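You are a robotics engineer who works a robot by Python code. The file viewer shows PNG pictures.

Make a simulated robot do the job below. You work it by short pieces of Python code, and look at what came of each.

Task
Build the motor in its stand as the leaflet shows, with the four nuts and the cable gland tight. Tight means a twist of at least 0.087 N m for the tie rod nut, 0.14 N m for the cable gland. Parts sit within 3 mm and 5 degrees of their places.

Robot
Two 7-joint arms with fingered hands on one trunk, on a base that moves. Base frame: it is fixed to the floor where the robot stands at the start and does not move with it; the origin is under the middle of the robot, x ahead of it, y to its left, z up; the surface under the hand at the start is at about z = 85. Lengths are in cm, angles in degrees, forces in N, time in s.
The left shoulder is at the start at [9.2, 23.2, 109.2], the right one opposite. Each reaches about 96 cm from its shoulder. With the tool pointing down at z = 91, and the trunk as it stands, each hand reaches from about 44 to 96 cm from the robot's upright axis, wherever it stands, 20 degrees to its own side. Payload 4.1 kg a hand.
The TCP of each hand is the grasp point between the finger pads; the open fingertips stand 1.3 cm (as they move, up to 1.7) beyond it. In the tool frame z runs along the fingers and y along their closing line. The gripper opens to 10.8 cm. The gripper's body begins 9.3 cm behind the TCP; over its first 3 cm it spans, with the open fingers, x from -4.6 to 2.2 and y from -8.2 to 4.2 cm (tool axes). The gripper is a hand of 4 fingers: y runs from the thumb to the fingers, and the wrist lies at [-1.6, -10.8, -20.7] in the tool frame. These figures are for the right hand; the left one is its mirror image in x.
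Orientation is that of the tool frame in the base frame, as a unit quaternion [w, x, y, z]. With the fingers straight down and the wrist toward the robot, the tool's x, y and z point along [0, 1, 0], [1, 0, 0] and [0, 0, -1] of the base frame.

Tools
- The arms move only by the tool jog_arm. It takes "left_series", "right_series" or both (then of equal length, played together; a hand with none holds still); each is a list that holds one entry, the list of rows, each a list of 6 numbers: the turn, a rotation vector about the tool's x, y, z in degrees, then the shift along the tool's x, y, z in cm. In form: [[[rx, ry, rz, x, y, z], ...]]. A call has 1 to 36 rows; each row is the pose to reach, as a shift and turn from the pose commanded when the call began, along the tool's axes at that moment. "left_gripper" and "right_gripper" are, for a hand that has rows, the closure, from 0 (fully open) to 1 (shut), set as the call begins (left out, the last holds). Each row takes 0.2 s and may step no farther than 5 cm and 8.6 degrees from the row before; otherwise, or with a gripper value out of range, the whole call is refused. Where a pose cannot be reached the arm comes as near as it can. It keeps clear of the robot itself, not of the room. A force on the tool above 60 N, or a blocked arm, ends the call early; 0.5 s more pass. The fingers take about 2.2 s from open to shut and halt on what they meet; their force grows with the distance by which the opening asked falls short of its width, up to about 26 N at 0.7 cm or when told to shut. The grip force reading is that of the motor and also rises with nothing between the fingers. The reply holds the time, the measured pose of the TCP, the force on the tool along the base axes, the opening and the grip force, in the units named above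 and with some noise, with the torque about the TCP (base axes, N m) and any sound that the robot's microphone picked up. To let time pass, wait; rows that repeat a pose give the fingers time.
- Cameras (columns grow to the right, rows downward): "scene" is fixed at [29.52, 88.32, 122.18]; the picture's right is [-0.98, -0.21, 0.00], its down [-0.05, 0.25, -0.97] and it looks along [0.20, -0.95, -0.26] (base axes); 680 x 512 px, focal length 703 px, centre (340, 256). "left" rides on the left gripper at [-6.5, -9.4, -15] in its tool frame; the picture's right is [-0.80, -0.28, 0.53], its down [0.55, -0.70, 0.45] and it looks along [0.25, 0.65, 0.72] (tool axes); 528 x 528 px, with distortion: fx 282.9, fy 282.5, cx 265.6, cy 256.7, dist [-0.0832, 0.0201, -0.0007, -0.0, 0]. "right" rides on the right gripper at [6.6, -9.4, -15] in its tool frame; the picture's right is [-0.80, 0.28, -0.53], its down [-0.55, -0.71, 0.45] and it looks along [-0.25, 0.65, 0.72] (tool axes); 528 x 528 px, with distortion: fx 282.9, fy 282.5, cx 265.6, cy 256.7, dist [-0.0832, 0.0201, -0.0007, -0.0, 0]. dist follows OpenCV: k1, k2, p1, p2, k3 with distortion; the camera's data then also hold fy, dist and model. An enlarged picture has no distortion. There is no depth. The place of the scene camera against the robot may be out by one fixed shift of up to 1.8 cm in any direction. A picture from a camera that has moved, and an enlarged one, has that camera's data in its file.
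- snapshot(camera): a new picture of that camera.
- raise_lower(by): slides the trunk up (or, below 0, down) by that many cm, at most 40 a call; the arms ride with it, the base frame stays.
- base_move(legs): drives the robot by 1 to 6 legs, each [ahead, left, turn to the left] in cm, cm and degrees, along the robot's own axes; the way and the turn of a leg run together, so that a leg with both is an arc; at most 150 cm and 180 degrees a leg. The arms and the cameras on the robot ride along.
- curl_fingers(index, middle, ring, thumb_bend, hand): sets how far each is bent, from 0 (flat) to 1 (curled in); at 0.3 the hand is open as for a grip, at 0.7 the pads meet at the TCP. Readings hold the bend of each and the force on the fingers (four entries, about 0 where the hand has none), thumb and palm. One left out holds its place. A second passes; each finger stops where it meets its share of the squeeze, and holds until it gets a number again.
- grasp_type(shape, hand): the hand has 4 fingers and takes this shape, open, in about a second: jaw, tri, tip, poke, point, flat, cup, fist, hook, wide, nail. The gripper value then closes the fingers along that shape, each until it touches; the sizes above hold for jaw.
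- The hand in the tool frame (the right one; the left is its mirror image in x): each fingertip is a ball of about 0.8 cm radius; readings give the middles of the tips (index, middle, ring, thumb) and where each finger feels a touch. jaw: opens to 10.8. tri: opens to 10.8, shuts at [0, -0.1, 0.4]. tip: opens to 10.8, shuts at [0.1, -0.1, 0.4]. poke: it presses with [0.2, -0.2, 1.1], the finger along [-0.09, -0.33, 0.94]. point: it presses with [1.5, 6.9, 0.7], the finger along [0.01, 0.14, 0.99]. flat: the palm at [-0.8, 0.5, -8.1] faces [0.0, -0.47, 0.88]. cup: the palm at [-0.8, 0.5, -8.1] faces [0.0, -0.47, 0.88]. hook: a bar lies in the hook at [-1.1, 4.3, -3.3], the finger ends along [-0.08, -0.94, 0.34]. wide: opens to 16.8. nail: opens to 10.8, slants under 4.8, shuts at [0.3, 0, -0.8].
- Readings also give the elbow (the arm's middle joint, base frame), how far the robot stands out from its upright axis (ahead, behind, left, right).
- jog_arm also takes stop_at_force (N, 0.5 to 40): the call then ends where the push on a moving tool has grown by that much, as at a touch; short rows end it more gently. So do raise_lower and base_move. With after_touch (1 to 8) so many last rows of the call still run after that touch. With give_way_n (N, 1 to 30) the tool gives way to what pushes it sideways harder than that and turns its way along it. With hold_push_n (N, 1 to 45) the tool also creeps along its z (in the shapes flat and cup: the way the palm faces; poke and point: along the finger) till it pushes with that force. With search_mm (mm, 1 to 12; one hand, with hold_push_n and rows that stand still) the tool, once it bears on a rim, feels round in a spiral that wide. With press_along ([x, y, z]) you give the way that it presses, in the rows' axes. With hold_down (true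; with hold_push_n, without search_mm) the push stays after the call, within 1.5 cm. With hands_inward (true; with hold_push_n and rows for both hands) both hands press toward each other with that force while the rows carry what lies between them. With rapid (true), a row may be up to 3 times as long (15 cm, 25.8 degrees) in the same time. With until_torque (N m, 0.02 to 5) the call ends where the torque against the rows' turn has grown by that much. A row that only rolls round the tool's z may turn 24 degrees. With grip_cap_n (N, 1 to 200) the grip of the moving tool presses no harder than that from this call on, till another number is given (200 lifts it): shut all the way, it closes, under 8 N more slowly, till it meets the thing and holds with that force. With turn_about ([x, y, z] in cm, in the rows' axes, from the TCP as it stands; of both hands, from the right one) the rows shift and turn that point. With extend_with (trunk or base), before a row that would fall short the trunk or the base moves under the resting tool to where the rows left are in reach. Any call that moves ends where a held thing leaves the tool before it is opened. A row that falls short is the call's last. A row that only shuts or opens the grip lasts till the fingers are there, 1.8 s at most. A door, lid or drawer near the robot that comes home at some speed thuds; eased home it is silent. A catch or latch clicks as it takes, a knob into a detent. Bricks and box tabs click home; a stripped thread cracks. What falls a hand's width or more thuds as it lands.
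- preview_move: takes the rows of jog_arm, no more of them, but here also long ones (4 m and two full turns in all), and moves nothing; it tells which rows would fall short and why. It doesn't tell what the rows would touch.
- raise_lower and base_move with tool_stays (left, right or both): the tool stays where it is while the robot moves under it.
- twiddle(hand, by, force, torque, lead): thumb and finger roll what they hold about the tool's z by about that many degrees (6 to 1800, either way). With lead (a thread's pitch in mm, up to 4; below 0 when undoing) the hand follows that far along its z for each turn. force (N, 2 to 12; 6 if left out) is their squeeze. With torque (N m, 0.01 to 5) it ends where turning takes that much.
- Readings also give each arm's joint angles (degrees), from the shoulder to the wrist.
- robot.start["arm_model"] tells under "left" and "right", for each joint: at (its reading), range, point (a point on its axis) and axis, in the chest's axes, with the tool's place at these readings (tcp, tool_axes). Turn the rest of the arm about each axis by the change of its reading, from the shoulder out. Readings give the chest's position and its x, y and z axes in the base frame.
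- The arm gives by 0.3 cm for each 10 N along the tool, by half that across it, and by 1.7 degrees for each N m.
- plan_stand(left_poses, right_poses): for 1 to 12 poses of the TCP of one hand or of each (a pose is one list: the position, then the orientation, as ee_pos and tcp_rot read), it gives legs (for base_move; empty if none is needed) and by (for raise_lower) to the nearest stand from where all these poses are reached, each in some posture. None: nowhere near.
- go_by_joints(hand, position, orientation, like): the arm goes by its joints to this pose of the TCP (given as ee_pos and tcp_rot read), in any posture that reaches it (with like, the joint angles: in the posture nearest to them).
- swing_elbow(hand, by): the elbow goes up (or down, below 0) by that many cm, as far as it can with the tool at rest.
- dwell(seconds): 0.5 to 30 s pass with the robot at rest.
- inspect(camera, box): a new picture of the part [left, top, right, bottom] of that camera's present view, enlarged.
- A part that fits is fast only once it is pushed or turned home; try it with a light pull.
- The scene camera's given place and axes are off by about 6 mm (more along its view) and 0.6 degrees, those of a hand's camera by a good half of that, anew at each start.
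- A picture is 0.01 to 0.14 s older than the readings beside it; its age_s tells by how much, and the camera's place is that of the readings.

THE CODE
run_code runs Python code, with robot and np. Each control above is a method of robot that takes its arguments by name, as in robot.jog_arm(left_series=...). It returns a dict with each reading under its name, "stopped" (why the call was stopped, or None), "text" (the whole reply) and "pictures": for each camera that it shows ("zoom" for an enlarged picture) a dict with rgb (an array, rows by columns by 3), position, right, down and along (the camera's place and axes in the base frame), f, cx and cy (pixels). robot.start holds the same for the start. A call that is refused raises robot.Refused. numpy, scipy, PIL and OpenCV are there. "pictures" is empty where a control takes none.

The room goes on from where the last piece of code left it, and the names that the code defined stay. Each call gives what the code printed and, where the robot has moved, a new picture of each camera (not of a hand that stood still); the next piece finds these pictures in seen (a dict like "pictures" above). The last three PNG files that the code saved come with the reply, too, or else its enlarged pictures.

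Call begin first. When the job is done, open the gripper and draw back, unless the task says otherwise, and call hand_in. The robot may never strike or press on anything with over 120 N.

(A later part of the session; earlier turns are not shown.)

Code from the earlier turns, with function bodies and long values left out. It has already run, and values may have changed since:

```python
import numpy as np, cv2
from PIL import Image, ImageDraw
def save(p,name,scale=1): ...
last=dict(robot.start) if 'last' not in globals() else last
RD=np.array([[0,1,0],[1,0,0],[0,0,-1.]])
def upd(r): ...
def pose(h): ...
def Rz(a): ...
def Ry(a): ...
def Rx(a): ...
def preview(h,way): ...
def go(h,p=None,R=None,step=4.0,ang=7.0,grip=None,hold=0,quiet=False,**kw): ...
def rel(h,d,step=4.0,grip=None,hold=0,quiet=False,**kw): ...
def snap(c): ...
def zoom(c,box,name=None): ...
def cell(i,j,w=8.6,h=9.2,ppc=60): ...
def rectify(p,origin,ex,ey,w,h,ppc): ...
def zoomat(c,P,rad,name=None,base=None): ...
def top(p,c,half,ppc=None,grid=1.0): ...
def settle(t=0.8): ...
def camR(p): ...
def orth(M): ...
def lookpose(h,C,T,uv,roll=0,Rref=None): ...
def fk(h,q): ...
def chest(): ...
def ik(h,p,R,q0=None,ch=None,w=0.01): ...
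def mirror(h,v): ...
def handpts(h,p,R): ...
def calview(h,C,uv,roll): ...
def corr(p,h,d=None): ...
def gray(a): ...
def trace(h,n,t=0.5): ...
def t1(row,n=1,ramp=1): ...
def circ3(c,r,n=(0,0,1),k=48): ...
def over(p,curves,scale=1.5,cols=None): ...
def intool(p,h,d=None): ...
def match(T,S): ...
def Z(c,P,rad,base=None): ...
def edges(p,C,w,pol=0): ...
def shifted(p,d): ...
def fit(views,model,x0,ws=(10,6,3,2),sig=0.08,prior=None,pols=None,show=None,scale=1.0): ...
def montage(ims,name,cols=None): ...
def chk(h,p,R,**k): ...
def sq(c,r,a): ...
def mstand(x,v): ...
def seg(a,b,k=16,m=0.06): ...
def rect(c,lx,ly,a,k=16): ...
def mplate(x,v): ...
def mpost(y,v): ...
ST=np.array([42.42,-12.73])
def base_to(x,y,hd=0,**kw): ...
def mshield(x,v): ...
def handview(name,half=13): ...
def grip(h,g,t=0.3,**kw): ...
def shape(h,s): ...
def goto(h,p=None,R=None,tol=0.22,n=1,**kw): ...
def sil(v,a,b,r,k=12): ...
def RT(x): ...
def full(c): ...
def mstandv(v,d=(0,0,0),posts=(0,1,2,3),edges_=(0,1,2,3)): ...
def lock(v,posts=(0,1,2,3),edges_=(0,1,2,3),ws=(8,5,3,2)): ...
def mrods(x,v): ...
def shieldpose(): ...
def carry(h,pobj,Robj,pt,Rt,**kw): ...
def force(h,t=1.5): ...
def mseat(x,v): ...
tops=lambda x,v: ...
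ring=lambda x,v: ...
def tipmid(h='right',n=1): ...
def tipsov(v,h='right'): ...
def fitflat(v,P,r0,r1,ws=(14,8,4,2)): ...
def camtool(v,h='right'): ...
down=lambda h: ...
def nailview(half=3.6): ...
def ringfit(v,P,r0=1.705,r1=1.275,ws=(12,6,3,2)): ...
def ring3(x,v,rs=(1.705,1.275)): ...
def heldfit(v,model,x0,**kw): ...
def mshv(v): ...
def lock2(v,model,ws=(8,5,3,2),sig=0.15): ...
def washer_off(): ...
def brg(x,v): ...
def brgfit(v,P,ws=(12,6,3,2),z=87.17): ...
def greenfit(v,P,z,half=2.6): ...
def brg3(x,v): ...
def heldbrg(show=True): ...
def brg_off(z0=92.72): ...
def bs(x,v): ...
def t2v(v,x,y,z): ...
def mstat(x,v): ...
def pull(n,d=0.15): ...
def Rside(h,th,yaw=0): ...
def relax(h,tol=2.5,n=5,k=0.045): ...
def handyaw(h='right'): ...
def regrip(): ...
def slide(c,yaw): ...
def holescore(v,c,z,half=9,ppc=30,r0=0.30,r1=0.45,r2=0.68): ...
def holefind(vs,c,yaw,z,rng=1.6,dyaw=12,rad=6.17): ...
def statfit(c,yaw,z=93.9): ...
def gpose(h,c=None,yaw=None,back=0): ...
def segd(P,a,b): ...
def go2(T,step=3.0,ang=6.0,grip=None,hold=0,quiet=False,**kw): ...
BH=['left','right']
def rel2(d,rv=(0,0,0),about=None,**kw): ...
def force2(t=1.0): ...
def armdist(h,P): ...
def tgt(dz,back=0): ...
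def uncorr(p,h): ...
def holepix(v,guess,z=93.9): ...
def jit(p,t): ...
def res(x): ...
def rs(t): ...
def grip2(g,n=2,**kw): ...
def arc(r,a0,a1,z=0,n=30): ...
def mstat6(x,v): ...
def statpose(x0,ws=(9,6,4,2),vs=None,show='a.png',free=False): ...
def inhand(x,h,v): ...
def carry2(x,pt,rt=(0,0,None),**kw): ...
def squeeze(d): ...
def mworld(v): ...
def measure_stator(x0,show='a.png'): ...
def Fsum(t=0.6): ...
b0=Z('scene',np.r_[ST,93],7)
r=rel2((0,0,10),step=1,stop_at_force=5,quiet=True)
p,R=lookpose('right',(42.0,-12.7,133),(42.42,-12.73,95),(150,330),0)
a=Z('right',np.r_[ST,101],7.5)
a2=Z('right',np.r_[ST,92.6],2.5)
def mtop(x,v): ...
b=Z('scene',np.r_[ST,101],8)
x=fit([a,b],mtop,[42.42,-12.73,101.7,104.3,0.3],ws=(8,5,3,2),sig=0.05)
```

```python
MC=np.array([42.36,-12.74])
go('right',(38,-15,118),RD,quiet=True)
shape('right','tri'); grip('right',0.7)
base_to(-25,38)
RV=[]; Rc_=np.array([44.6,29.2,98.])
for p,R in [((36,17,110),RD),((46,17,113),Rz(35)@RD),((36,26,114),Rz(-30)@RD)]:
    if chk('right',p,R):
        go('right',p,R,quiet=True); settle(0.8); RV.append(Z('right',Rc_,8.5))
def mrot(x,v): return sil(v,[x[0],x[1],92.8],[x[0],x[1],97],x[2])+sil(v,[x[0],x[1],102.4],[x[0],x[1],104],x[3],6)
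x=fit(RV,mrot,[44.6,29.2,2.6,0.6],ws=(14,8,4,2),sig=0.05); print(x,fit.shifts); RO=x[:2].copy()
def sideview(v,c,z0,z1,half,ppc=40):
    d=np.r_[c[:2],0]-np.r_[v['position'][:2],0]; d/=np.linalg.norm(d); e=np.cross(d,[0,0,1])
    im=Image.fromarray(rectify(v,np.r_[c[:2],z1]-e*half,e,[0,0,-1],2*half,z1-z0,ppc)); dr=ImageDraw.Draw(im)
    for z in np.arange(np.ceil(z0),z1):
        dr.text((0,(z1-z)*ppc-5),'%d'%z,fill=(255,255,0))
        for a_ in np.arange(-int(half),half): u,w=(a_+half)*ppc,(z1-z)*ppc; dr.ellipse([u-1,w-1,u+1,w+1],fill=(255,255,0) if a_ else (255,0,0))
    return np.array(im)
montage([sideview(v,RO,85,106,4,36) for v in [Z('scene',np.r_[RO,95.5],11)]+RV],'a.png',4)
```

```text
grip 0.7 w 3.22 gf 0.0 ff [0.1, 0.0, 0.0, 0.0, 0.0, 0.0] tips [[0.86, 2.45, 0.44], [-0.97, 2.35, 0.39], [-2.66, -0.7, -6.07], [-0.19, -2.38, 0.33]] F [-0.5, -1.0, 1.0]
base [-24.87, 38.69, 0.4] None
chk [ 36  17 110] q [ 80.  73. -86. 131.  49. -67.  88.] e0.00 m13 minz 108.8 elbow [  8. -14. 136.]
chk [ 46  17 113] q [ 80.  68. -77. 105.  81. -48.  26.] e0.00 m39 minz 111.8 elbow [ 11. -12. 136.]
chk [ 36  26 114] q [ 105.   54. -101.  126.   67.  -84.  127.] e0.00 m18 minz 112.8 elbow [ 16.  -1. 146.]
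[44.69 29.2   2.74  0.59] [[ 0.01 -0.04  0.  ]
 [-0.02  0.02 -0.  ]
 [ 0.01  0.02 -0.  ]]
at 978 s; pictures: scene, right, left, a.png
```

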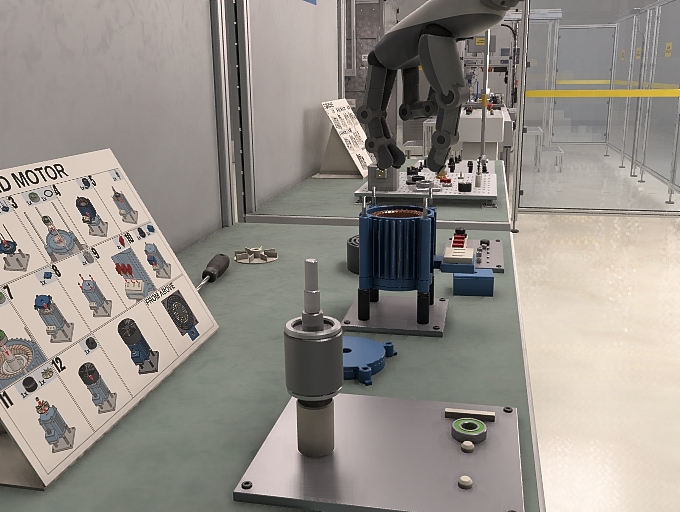

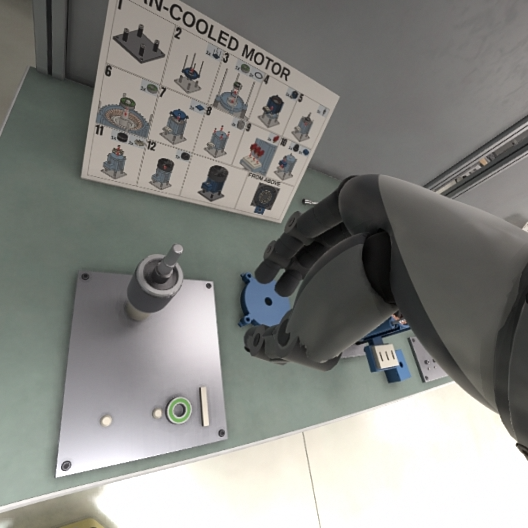

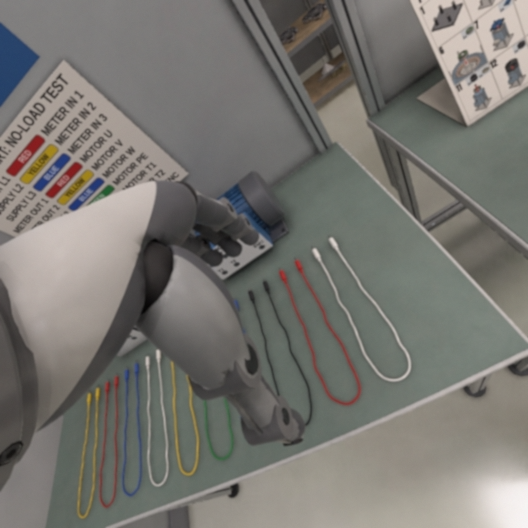

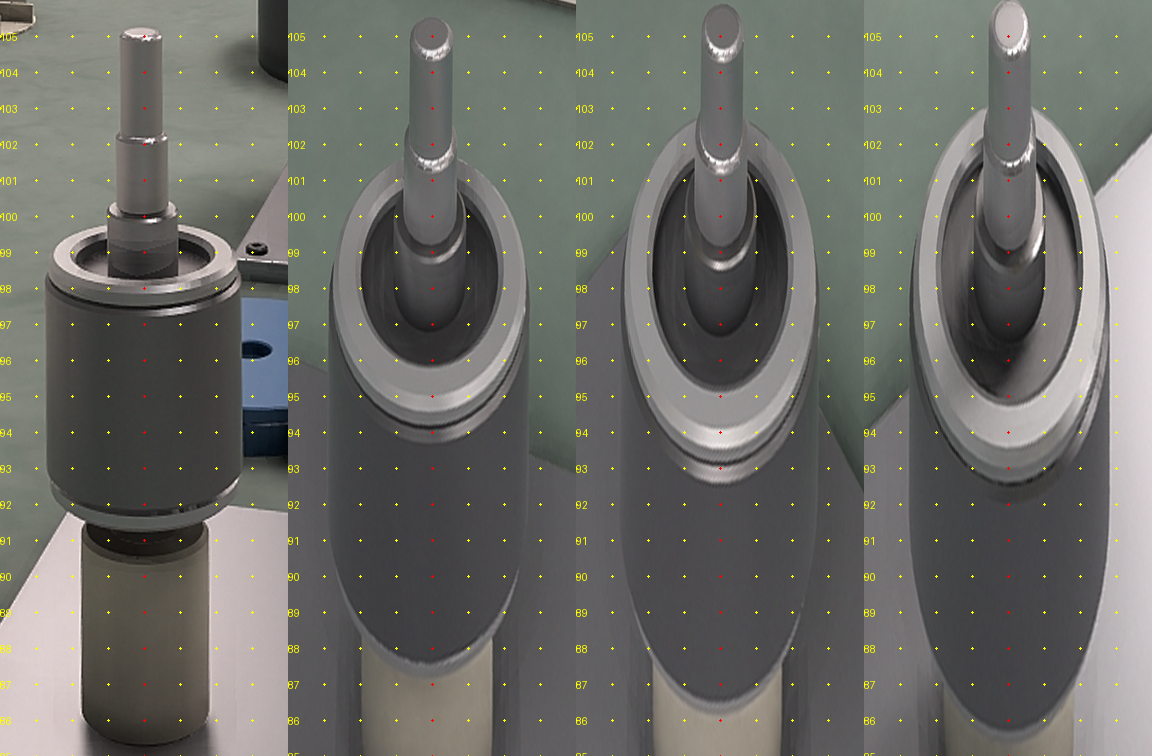

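```python
Pg=np.r_[RO,101.5]+RD@[0.03,-0.15,0]
go('right',Pg+[0,0,12],RD,quiet=True); goto('right',Pg+[0,0,6],RD,step=1,tol=0.15)
r=rel('right',(0,0,-6),step=0.4,stop_at_force=3); goto('right',Pg,RD,tol=0.15)
grip('right',0.84); grip('right',1.0,1.0); print(last.get('right_touch'))
for i in range(5):
    r0=rel('right',(0,0,0.25),quiet=True); r=settle(0.5); print(pose('right')[0],r['right_mean force'],r['right_finger forces'],r['right_gripper_width'],r0['stopped'])
    if r0['stopped']: break
montage([Z('right',Pg,6),Z('scene',Pg+[0,0,-4],9)],'a.png')
```

```text
right at [ 44.4   29.41 107.33] err [-0.14  0.18 -0.17] ang 0.36 F [-0.1, -0.1, 0.3] w 3.21 stop None
right p [ 44.41  29.44 101.46] z [-0.01 -0.   -1.  ] y [ 1.    0.   -0.01] F [0.4, -1.1, 0.3] T [-0.02, 0.01, 0.0] w 3.21 gf 0.1 ff [0.1, 0.0, 0.0, 0.0, 0.0, 0.1] stop: None
right at [ 44.55  29.24 101.48] err [ 0.01  0.01 -0.02] ang 0.16 F [-0.6, 0.3, 0.4] w 3.21 stop None
grip 0.84 w 1.84 gf 0.1 ff [0.0, 0.0, 0.0, 0.0, 0.1, 0.1] tips [[1.0, 1.61, 0.34], [-0.83, 1.59, 0.41], [-2.66, -0.68, -6.05], [-0.07, -1.83, 0.33]] F [-0.6, -0.1, 0.0]
grip 1.0 w 0.52 gf 26.5 ff [14.5, 20.5, 0.0, 0.0, 24.8, 0.0] tips [[0.96, 1.0, 0.45], [-0.86, 1.18, 0.41], [-2.75, -0.36, -7.12], [0.16, -1.07, 0.33]] F [-1.5, -0.7, -0.8]
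[[0.64, 0.73, 0.4], [-0.45, 0.77, 0.84], None, [0.09, -0.5, 0.22]]
[ 44.55  29.14 101.58] [-1.39, -2.22, -3.9] [11.6, 18.0, 0.1, 0.1, 23.5, 0.0] 0.46 None
[ 44.48  29.19 101.54] [-2.09, -1.43, -8.53] [12.2, 17.2, 0.1, 0.1, 18.2, 0.1] 0.26 None
[ 44.36  29.36 101.75] [-7.02, -1.34, -10.51] [15.2, 12.6, 0.0, 0.0, 18.1, 0.1] 0.08 None
[ 44.23  29.33 101.93] [-11.1, 0.08, -12.88] [28.3, 36.1, 0.1, 0.0, 21.3, 0.0] 0.0 None
[ 44.24  29.32 101.94] [-13.1, 1.22, -15.5] [29.1, 35.7, 0.0, 0.0, 21.8, 0.0] 0.0 None
at 999 s; pictures: scene, right, a.png
```

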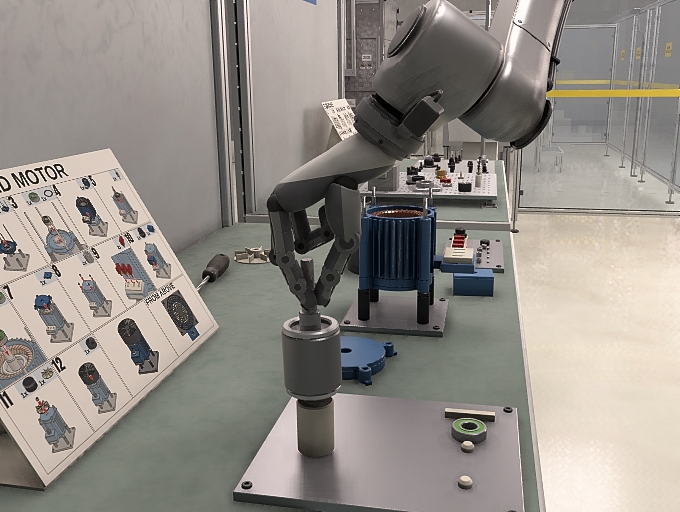

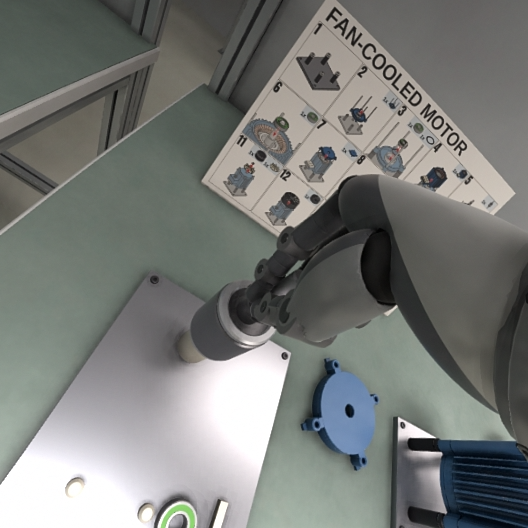

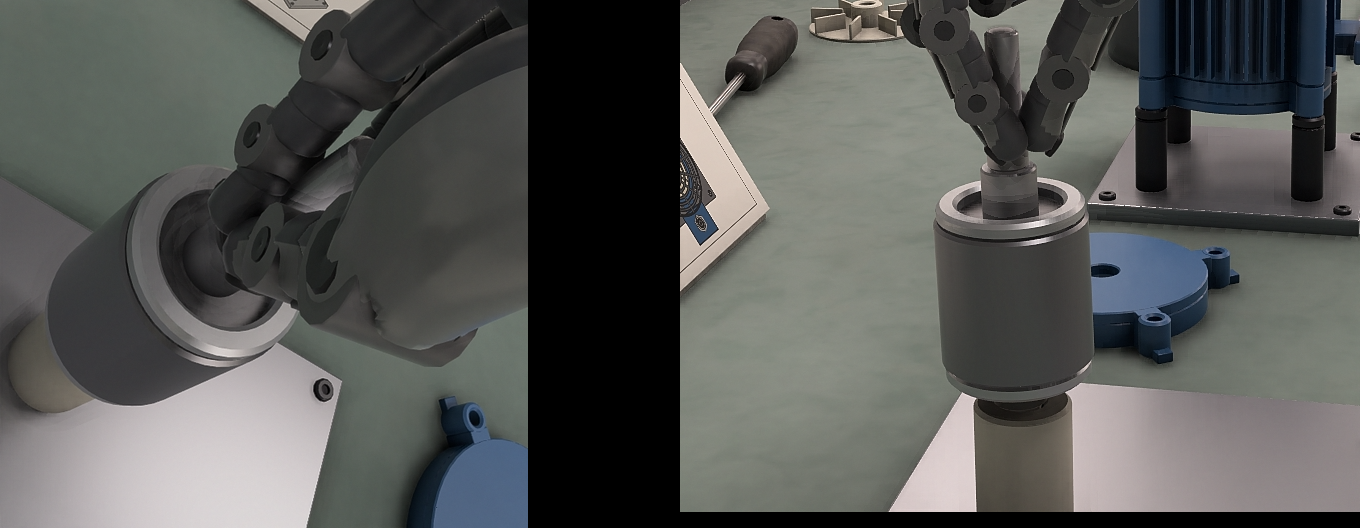

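```python
rel('right',(0,0,-1.25),step=0.15,quiet=True); force('right',0.6)
grip('right',0.7); rel('right',(0,0,7),step=1,stop_at_force=4,quiet=True)
shape('right','tip'); grip('right',0.72)
v=Z('right',Rc_,8.5); b=Z('scene',Rc_,8.5); x=fit([v],mrot,[*RO,2.74,0.59],ws=(10,6,3,2),sig=0.02,prior=[.3,.3,.01,.01]); print(x)
Pg=np.r_[RO,101.5]+RD@[-0.08,0.03,0]
goto('right',Pg+[0,0,5],RD,step=1,tol=0.12)
r=rel('right',(0,0,-5),step=0.4,stop_at_force=3); goto('right',Pg,RD,tol=0.12)
v=Z('right',Pg+[0,0,-1],5); p,R=camtool(v)
def mrot2(x,v): return sil(v,[x[0],x[1],100.3],[x[0],x[1],101.9],0.75,8)+sil(v,[x[0],x[1],102.4],[x[0],x[1],104.5],0.6,8)+[np.r_[x[:2],98.8]+arc(1.93,60,200)]
x=fit([v],mrot2,RO,ws=(12,8,4,2),sig=0.001); print('shaft in tool',R.T@(np.r_[x,101.15]-p))
montage([over(v,mrot2(x,v)+tipsov(v),1),Z('scene',Pg,5)],'a.png')
```

```text
right p [ 44.18  29.37 101.81] Fmean [-13.4, -1.3, 3.3] T [0.04, 0.02, -0.05] ff [30.2, 38.9, 0.1, 0.1, 25.0, 0.0] w 0.0
grip 0.7 w 3.48 gf 0.1 ff [0.1, 0.0, 0.0, 0.0, 0.0, 0.1] tips [[1.0, 2.42, 0.44], [-0.92, 2.56, 0.55], [-2.7, -0.81, -6.03], [-0.19, -2.5, 0.32]] F [-0.2, 0.6, 0.0]
grip 0.72 w 2.91 gf 0.0 ff [0.1, 0.0, 0.0, 0.1, 0.0, 0.0] tips [[-0.02, 2.25, 0.41], [-0.91, -0.35, -5.13], [-2.7, -0.81, -6.03], [-0.14, -2.39, 0.42]] F [-0.2, -0.1, 1.1]
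[44.55 29.23  2.74  0.59]
right at [ 44.71  29.09 106.49] err [-0.01 -0.03 -0.01] ang 0.20 F [-0.4, -0.2, -0.2] w 2.91 stop None
right p [ 44.83  29.1  101.79] z [ 0.  0. -1.] y [1. 0. 0.] F [0.1, -0.7, 0.8] T [0.0, 0.02, 0.03] w 2.93 gf 0.1 ff [0.1, 0.9, 0.1, 0.0, 0.0, 0.0] stop: stopped in row 13 (right hand): the force on the tool changed by as much as was asked; the commanded pose now lies on the row's line, as far along as the tool got
right at [ 44.76  29.12 101.5 ] err [0.04 0.   0.  ] ang 0.00 F [1.1, -2.3, 0.3] w 2.94 stop None
shaft in tool [ 0.14 -0.15  0.42]
at 1018 s; pictures: scene, right, a.png
```

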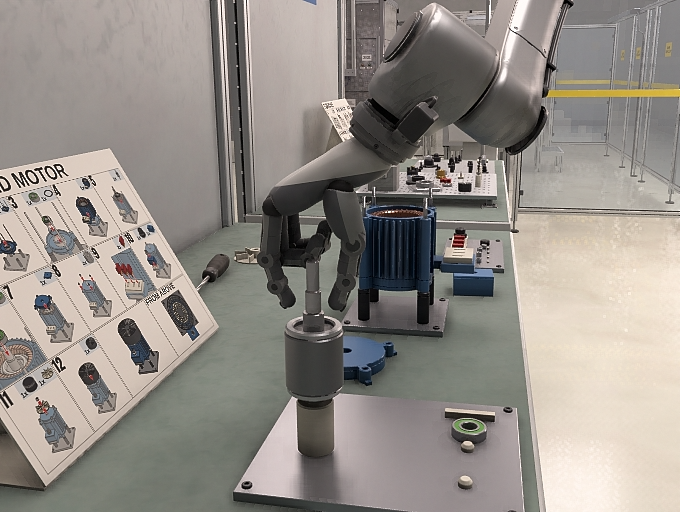

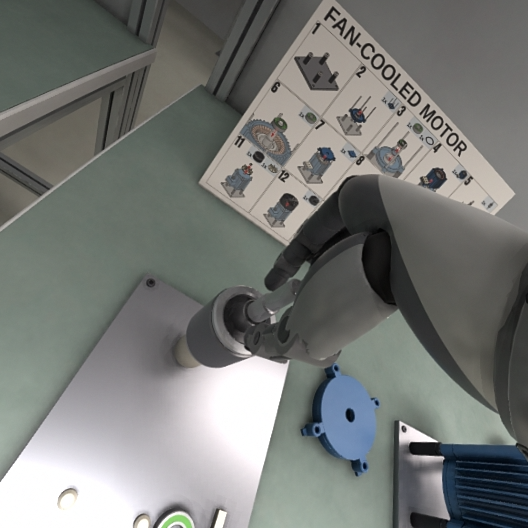

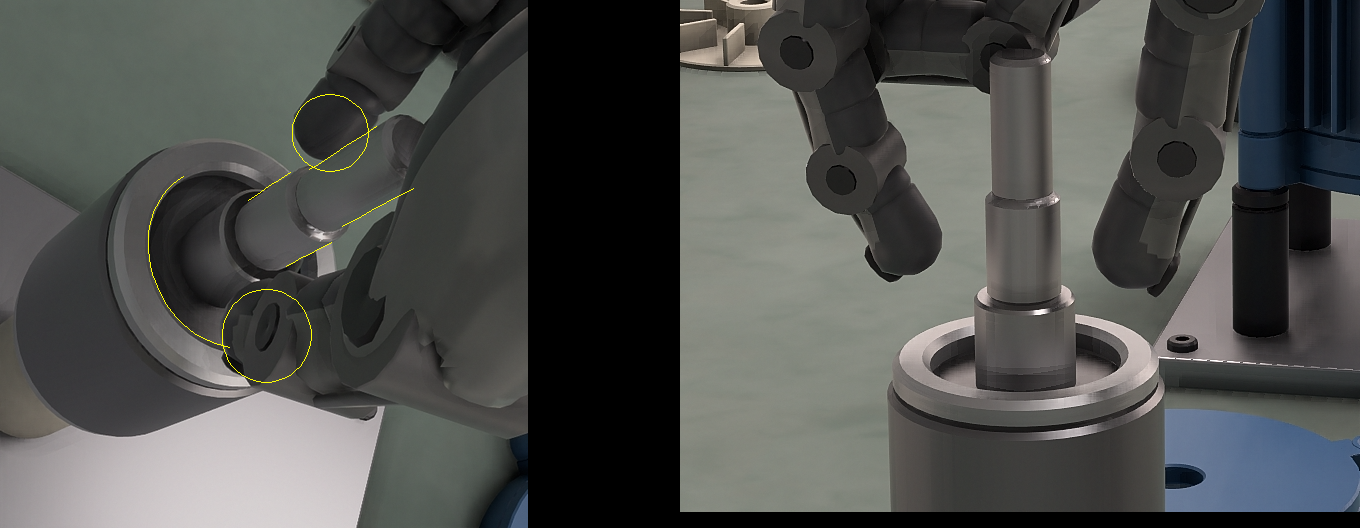

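```python
Rg=RD@Ry(3)
go('right',pose('right')[0]+[-0.12,0.03,1.7],Rg,step=0.3,quiet=True); settle()
v=Z('right',Pg+[0,0,0],5); p,R=camtool(v); x=fit([v],mrot2,RO,ws=(12,8,4,2),sig=0.001); print('shaft in tool',R.T@(np.r_[x,p[2]-0.35]-p),p)
grip('right',0.85); grip('right',1.0,0.6); print(last.get('right_touch'))
for i in range(6):
    r0=rel('right',(0,0,0.3),quiet=True); r=settle(0.5); print(pose('right')[0],r['right_mean force'],r['right_finger forces'],r['right_gripper_width'],r0['stopped'])
    if r0['stopped']: break
b0=Z('scene',Pg+[0,0,1],5); settle(8); b1=Z('scene',Pg+[0,0,1],5); force('right',0.6); print(last.get('right_touch'),last['right_fingertips'])
montage([Z('right',Pg,6),b0,b1],'a.png')
```

```text
shaft in tool [ 0.03 -0.02  0.35] [ 44.6   29.28 103.11]
grip 0.85 w 1.67 gf 0.0 ff [0.1, 0.0, 0.1, 0.1, 0.0, 0.0] tips [[0.11, 1.39, 0.48], [-0.94, -0.42, -5.07], [-2.7, -0.81, -6.03], [0.01, -1.7, 0.24]] F [0.6, 0.7, 0.4]
grip 1.0 w 0.7 gf 24.6 ff [18.3, 0.1, 0.0, 0.0, 17.0, 0.0] tips [[0.1, 0.97, 0.45], [-0.88, -0.35, -6.2], [-2.71, -0.68, -6.99], [0.13, -1.09, 0.39]] F [1.1, -0.5, -0.1]
[[-0.1, 0.62, 0.43], None, None, [-0.04, -0.48, 0.33]]
[ 44.76  29.33 103.38] [0.08, 1.43, -6.25] [21.8, 0.0, 0.0, 0.1, 21.9, 0.1] 0.6 None
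[ 44.73  29.27 103.37] [0.14, 0.13, -10.66] [21.2, 0.0, 0.0, 0.0, 21.1, 0.1] 0.6 None
[ 44.7   29.17 103.77] [-0.03, 0.06, -11.98] [21.4, 0.1, 0.1, 0.1, 21.2, 0.1] 0.59 None
[ 44.8   29.2  104.34] [-0.05, -0.32, -11.69] [21.1, 0.1, 0.0, 0.0, 21.0, 0.0] 0.55 None
[ 44.77  29.37 104.73] [0.25, -0.06, -12.02] [20.8, 0.1, 0.0, 0.1, 20.9, 0.0] 0.55 None
[ 44.81  29.28 105.06] [0.25, -0.39, -11.77] [20.5, 0.1, 0.0, 0.0, 20.5, 0.1] 0.59 None
right p [ 44.81  29.28 105.06] Fmean [-0.2, -0.6, -12.5] T [0.03, 0.0, 0.01] ff [20.6, 0.0, 0.0, 0.0, 20.6, 0.0] w 0.59
[[-0.06, 0.58, 0.45], None, None, [0.01, -0.49, 0.3]] [[0.12, 1.02, 0.36], [-0.93, -0.23, -6.36], [-2.72, -0.43, -7.08], [0.13, -0.91, 0.32]]
at 1041 s; pictures: scene, right, a.png
```

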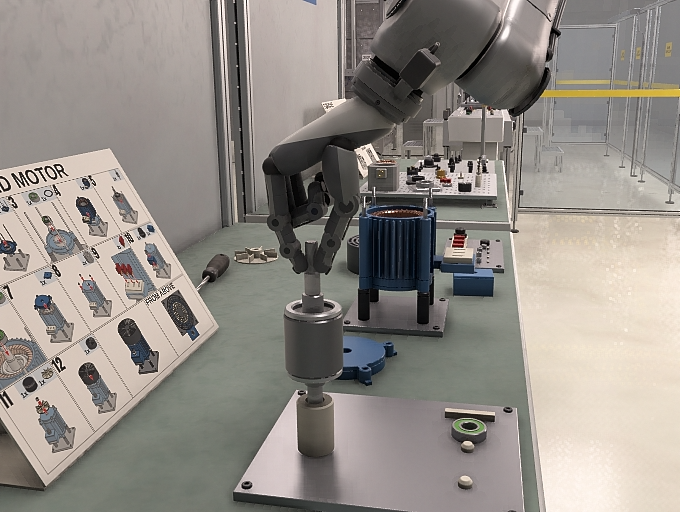

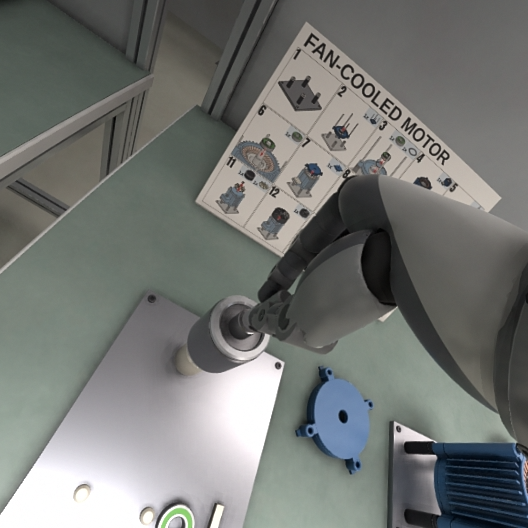

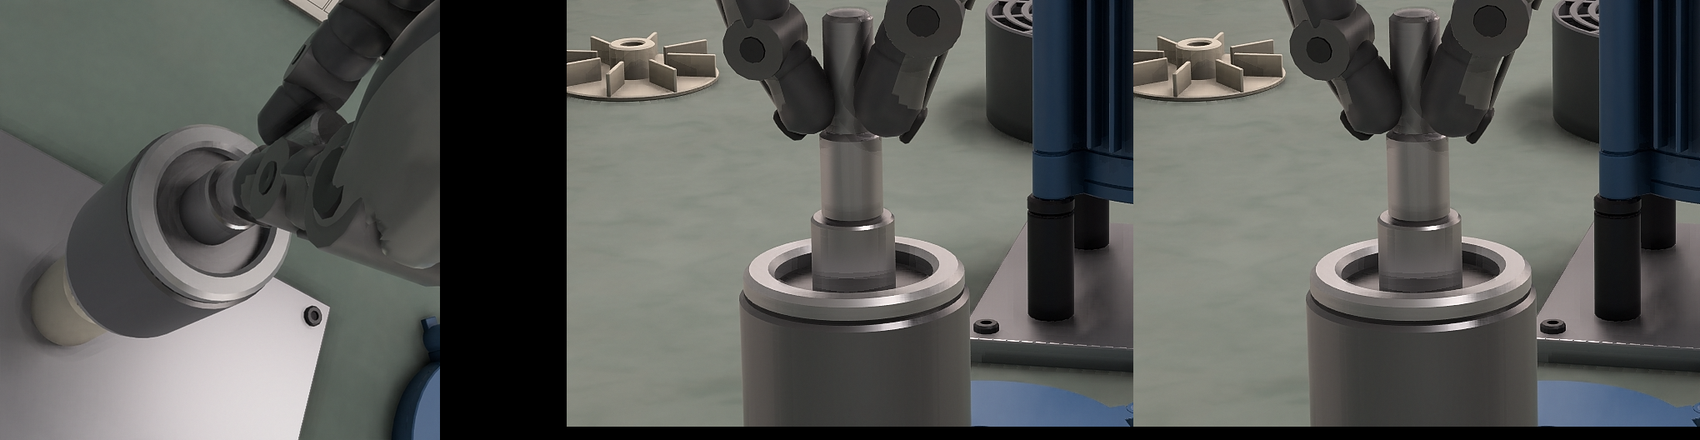

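```python
r=rel('right',(0,0,5),step=0.3,stop_at_force=5); r=rel('right',(0,0,14),step=0.6); settle(0.5)
b=Z('scene',np.r_[RO,113],12); i0=sideview(b,RO,104,128,4,30)
r=upd(robot.base_move(legs=[[0,-30,0]])); print(r['stopped'])
chk('right',np.r_[MC,124],Rg); chk('right',np.r_[MC,104.5],Rg)
r=go('right',np.r_[MC,124]+[0,-0.05,0],Rg,step=0.6); settle(1.5); force('right',0.6); print(last.get('right_touch'))
b=Z('scene',np.r_[MC,113],13)
montage([i0,sideview(b,MC,100,124,6,30),Z('right',np.r_[MC,108],9)],'a.png')
```

```text
right p [ 44.48  29.33 107.07] z [-0.    0.05 -1.  ] y [ 1.   -0.01 -0.  ] F [0.9, -0.4, 0.3] T [-0.02, 0.0, 0.02] w 0.49 gf 25.8 ff [0.0, 0.0, 0.0, 0.0, 0.0, 0.0] stop: stopped in row 7 (right hand): the force on the tool changed by as much as was asked; the commanded pose now lies on the row's line, as far along as the tool got
right p [ 44.69  29.09 120.59] z [-0.    0.05 -1.  ] y [ 1.   -0.01 -0.  ] F [0.4, -0.3, 1.2] T [-0.02, -0.05, 0.02] w 0.01 gf 26.0 ff [0.1, 0.0, 0.1, 0.0, 0.0, 0.0] stop: None
None
chk [ 42.36 -12.74 124.  ] q [ 96.  73. -83. 118.  72. -67.  73.] e0.00 m26 minz 122.8 elbow [  9. -41. 144.]
chk [ 42.36 -12.74 104.5 ] q [ 69.  67. -80. 118.  45. -62.  82.] e0.00 m26 minz 103.3 elbow [ 11. -42. 130.]
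right p [ 42.22 -12.88 124.06] z [-0.    0.05 -1.  ] y [ 1.  0. -0.] F [0.2, -0.1, 0.4] T [-0.03, -0.02, 0.02] w 0.01 gf 26.2 ff [0.0, 0.1, 0.0, 0.0, 0.0, 0.1] stop: None
right p [ 42.22 -12.87 124.06] Fmean [0.6, 0.2, 0.4] T [-0.03, 0.0, 0.01] ff [0.0, 0.0, 0.0, 0.0, 0.0, 0.0] w 0.01
[[-0.06, 0.58, 0.45], None, None, [0.01, -0.49, 0.3]]
at 1062 s; pictures: scene, right, left, a.png
```

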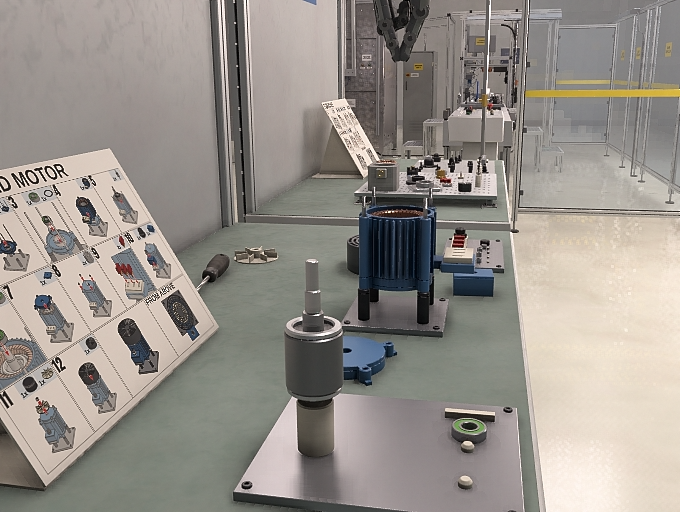

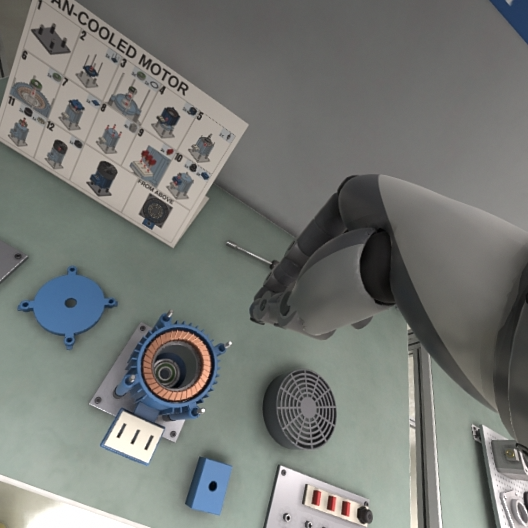

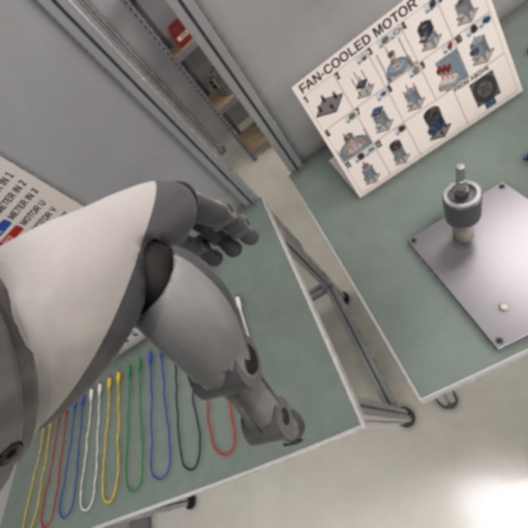

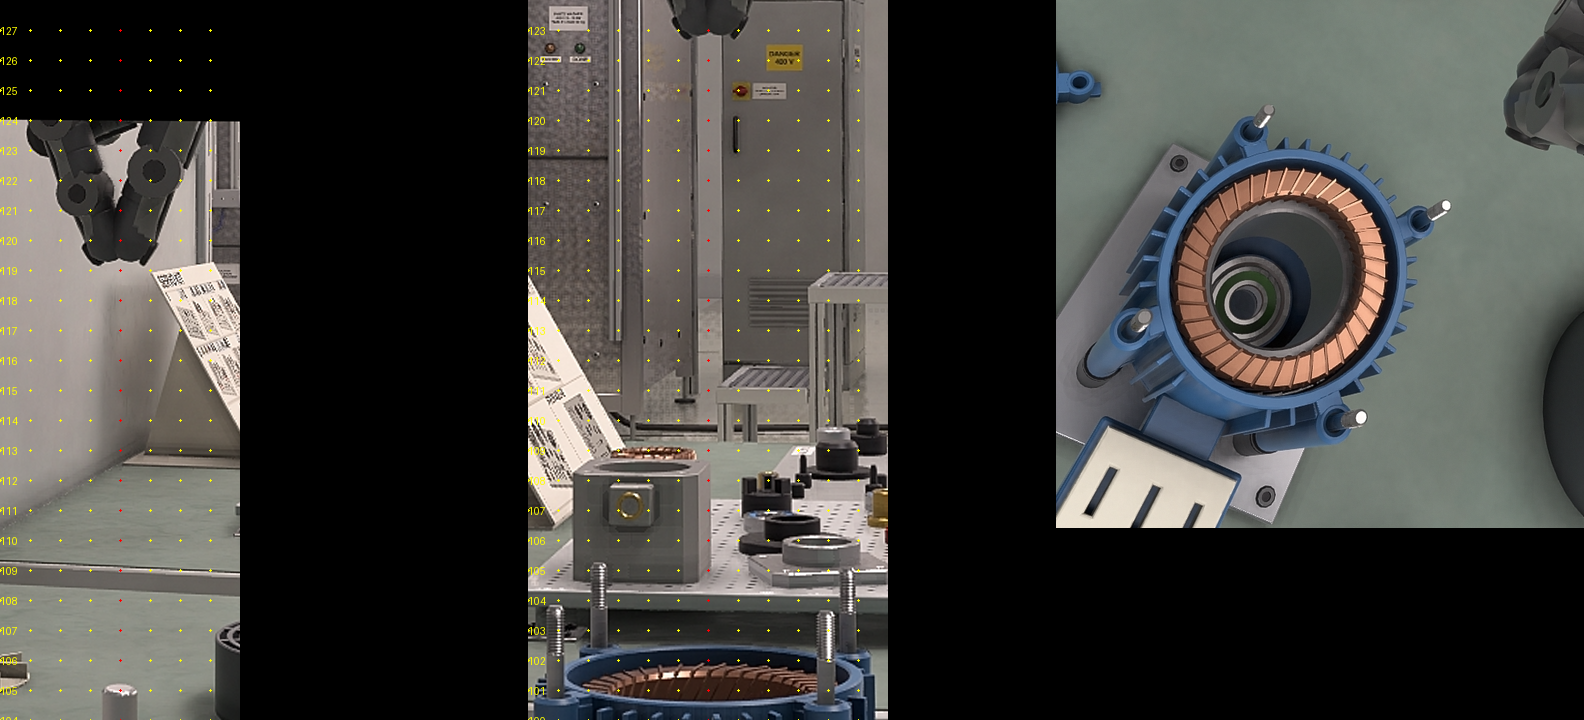

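```python
def must(r):
    if r['stopped']: raise RuntimeError(r['stopped'])
    return r
shape('right','tri'); grip('right',0.36)
go('right',(40,0,120),RD,quiet=True); base_to(-25,36)
goto('right',np.r_[RO,110],RD)
v=Z('right',Rc_,8.5); x=fit([v],mrot,[*RO,2.74,0.59],ws=(10,6,3,2),sig=0.001,prior=[.3,.3,.01,.01]); print(x)
Pg=np.r_[(x[:2]+RO)/2,97.9]+RD@[0.1,-0.03,0]
goto('right',Pg+[0,0,3],RD,step=0.8,stop_at_force=3)
must(rel('right',(0,0,-3),step=0.3,stop_at_force=3))
grip('right',0.47); grip('right',1.0,0.6); print(last.get('right_touch'))
for i in range(5):
    r0=must(rel('right',(0,0,0.3),quiet=True)); r=settle(0.5); print(pose('right')[0],r['right_mean force'],r['right_finger forces'],r['right_gripper_width'])
b0=Z('scene',Pg+[0,0,1],6); settle(8); b1=Z('scene',Pg+[0,0,1],6); force('right',0.6); print(last.get('right_touch'),last['right_fingertips'])
montage([Z('right',Pg,7),b0,b1],'a.png')
```

```text
grip 0.36 w 6.9 gf 0.1 ff [0.0, 0.0, 0.1, 0.1, 0.0, 0.0] tips [[0.88, 4.17, 0.35], [-0.88, 4.18, 0.44], [-2.71, -0.82, -5.91], [-0.43, -4.17, 0.27]] F [0.5, -0.3, -0.4]
base [-24.65, 35.21, -0.2] None
right at [ 44.68  29.42 110.12] err [-0.01  0.22  0.12] ang 0.46 F [0.4, -0.2, -0.4] w 6.91 stop None
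[44.55 29.34  2.74  0.59]
right at [ 44.53  29.68 100.9 ] err [-0.06  0.31  0.  ] ang 0.57 F [0.3, -0.4, 0.5] w 6.91 stop None
right p [44.8  29.48 97.81] z [-0.01  0.   -1.  ] y [ 1.   -0.   -0.01] F [-0.6, 0.3, 0.1] T [0.0, -0.03, 0.0] w 6.91 gf 0.0 ff [0.0, 0.0, 0.1, 0.0, 0.1, 0.0] stop: None
grip 0.47 w 5.76 gf 0.0 ff [0.0, 0.1, 0.0, 0.1, 0.2, 0.0] tips [[0.93, 3.63, 0.39], [-0.93, 3.65, 0.4], [-2.74, -0.83, -5.91], [-0.44, -3.7, 0.34]] F [0.1, 0.5, -0.3]
grip 1.0 w 4.35 gf 26.0 ff [11.1, 11.8, 0.0, 0.0, 25.9, 0.1] tips [[1.03, 2.88, 0.34], [-1.0, 3.08, 0.38], [-2.71, -0.59, -7.01], [-0.37, -3.3, 0.3]] F [-2.3, -1.1, 0.6]
[[0.79, 2.51, 0.33], [-0.93, 2.58, 0.41], None, [-0.27, -2.82, 0.27]]
[44.79 29.45 97.84] [-3.4, 0.02, -5.26] [10.9, 11.4, 0.1, 0.1, 26.5, 0.1] 4.22
[44.83 29.55 98.01] [-0.69, -0.43, -11.62] [11.6, 12.1, 0.0, 0.0, 24.5, 0.0] 4.08
[44.96 29.52 98.26] [-1.0, -0.45, -11.47] [11.7, 12.2, 0.0, 0.0, 24.6, 0.0] 4.08
[44.79 29.44 98.95] [-0.23, -0.07, -11.75] [11.7, 12.3, 0.0, 0.1, 24.3, 0.0] 4.08
[44.89 29.58 99.35] [-0.38, -0.07, -11.59] [11.9, 12.2, 0.1, 0.1, 24.5, 0.0] 4.08
right p [44.9  29.58 99.35] Fmean [-0.7, 0.0, -11.8] T [0.01, 0.04, 0.03] ff [11.8, 12.9, 0.1, 0.0, 24.2, 0.0] w 4.07
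[[0.74, 2.55, 0.51], [-0.85, 2.61, 0.44], None, [-0.31, -2.8, 0.3]] [[0.94, 3.01, 0.48], [-0.91, 3.09, 0.46], [-2.71, -0.42, -6.97], [-0.3, -3.32, 0.41]]
at 1102 s; pictures: scene, right, left, a.png
```

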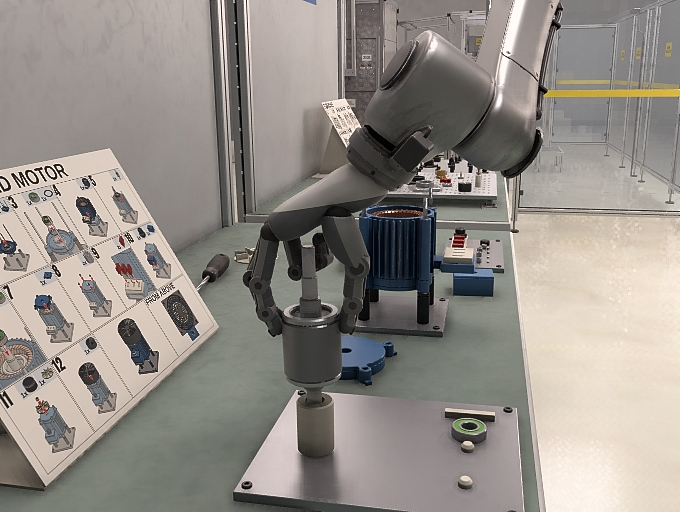

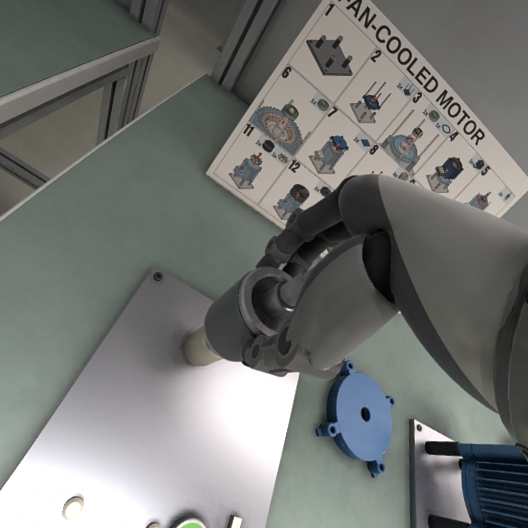

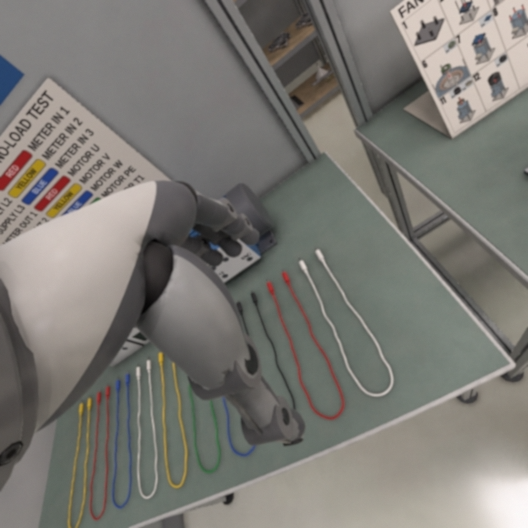

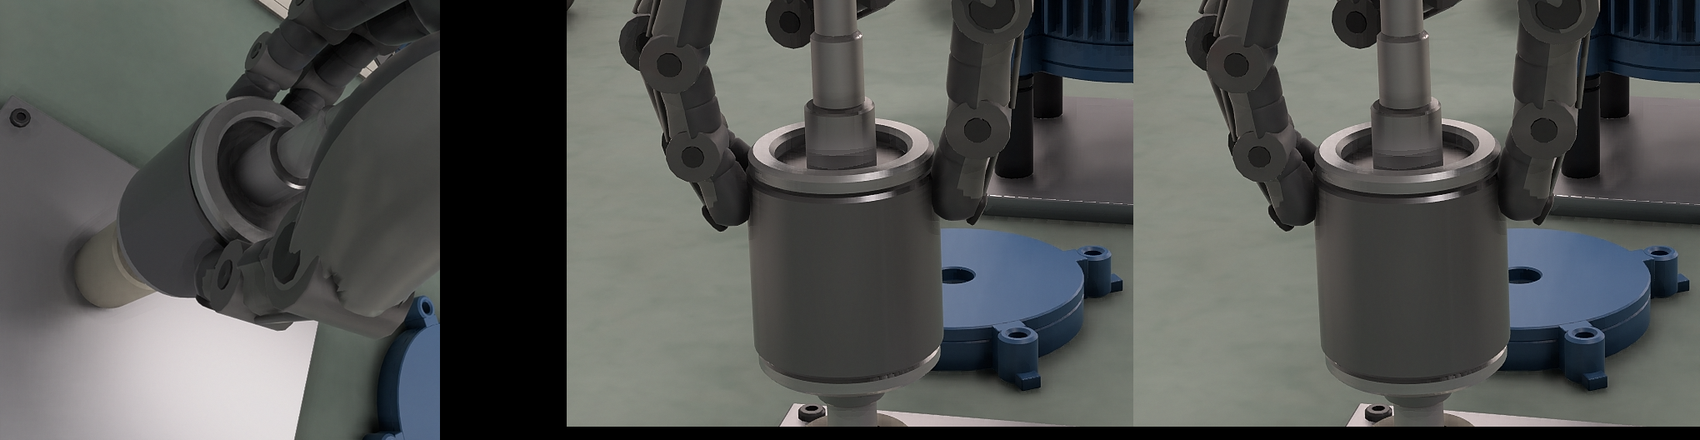

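```python
import inspect as _i
r=robot.dwell(seconds=0.5); upd(r); print(r['text'])
```

```text
clock: 1102.6
left_ee_pos: [28.71, 80.25, 125.71]
left_tcp_rot: [0.002, 0.706, 0.708, 0.001]
left_wrist_force: [-0.2, -0.1, 0.1]
left_mean force: [-0.07, 0.08, 0.23]
left_torque: [-0.01, -0.02, 0.03]
left_gripper_width: 12.32
left_grip_force: 0.1
left_shape: wide
left_bend: [0.27, 0.26, 0.26, 0.11]
left_finger forces: [0.0, 0.0, 0.0, 0.0, 0.0, 0.0]
left_fingertips: [[-0.81, 6.89, 0.01], [0.96, 6.88, 0.05], [2.71, 6.9, -0.41], [0.79, -6.77, -0.25]]
left_joint angles: [46.5, 110.9, -33.3, 127.9, 88.6, -59.8, 44.9]
left_elbow: [-14.68, 94.62, 143.73]
right_ee_pos: [44.9, 29.58, 99.35]
right_tcp_rot: [-0.005, 0.708, 0.706, -0.002]
right_wrist_force: [-1.2, -0.3, -11.2]
right_mean force: [0.01, -0.14, -12.1]
right_torque: [-0.01, 0.07, 0.01]
right_gripper_width: 4.07
right_grip_force: 26.1
right_shape: tri
right_bend: [0.53, 0.53, 1.0, 0.55]
right_finger forces: [11.8, 12.8, 0.0, 0.0, 24.2, 0.0]
right_fingertips: [[0.94, 3.01, 0.48], [-0.91, 3.09, 0.46], [-2.71, -0.42, -6.97], [-0.3, -3.32, 0.41]]
right_touch: [[0.79, 2.5, 0.51], [-0.8, 2.57, 0.47], -, [-0.29, -2.79, 0.26]]
right_joint angles: [96.2, 39.9, -114.3, 105.1, 46.3, -53.4, 109.7]
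right_elbow: [20.62, 1.1, 137.53]
trunk travel left (down, up): [-80.0, 14.0]
robot x, y, heading: [-24.65, 35.21, -0.2]
stands out: [76.4, 28.9, 68.1, 41.5]
chest position: [-23.93, 35.27, 129.07]
chest axes: [[1.0, -0.0031, -0.005], [0.003, 1.0, -0.0014], [0.005, 0.0014, 1.0]]
at 1103 s; pictures: scene
```

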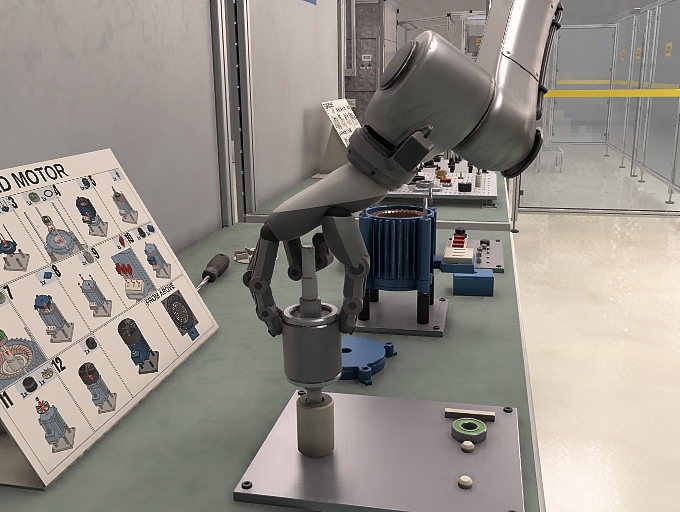

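```python
p0,R0=pose('right'); print(p0)
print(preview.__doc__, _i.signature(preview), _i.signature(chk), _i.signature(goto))
must(go('right',[44.9,29.58,102],RD,step=0.6)); force('right',0.8)
must(go('right',[44.9,29.58,106],RD,step=0.8)); force('right',0.8)
```

```text
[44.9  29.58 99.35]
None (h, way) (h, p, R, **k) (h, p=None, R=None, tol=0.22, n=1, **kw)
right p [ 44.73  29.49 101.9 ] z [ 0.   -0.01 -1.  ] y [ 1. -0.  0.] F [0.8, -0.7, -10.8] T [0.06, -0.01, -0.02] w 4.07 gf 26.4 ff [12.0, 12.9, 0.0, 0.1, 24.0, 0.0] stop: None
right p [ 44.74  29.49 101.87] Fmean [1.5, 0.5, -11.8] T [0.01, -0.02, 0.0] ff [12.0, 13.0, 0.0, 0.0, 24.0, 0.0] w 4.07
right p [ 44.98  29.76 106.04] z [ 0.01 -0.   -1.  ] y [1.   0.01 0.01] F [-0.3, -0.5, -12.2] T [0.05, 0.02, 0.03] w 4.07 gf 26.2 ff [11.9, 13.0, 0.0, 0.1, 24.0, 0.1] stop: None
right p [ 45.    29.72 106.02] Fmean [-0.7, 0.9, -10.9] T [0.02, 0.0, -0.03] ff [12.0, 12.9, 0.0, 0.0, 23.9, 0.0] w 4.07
at 1107 s; pictures: scene, right
```

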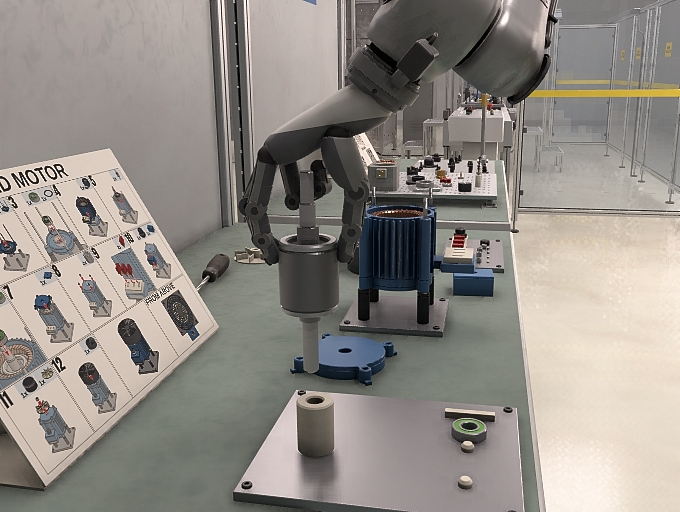

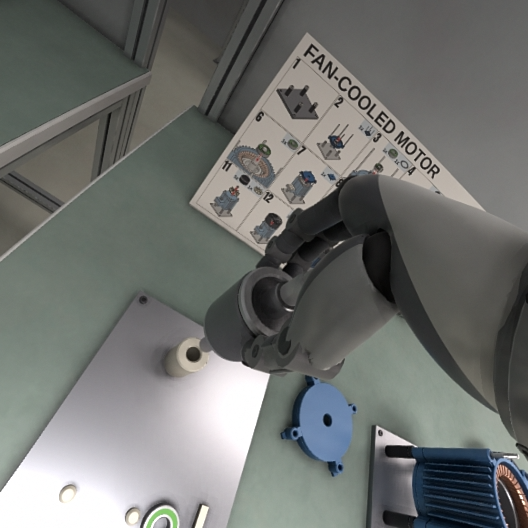

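```python
p,R=pose('right')
vs=Z('scene',p+[0,0,-3],11); vr=Z('right',p+[0,0,-4],8)
montage([sideview(vs,[p[0],p[1]],92,116,7,36), vr['rgb']],'a.png')
print(vs['position'], vr['position'], vs['rgb'].shape)
```

```text
[ 29.22  88.44 121.37] [ 34.61  36.24 120.99] (512, 680, 3)
at 1107 s; pictures: a.png
```

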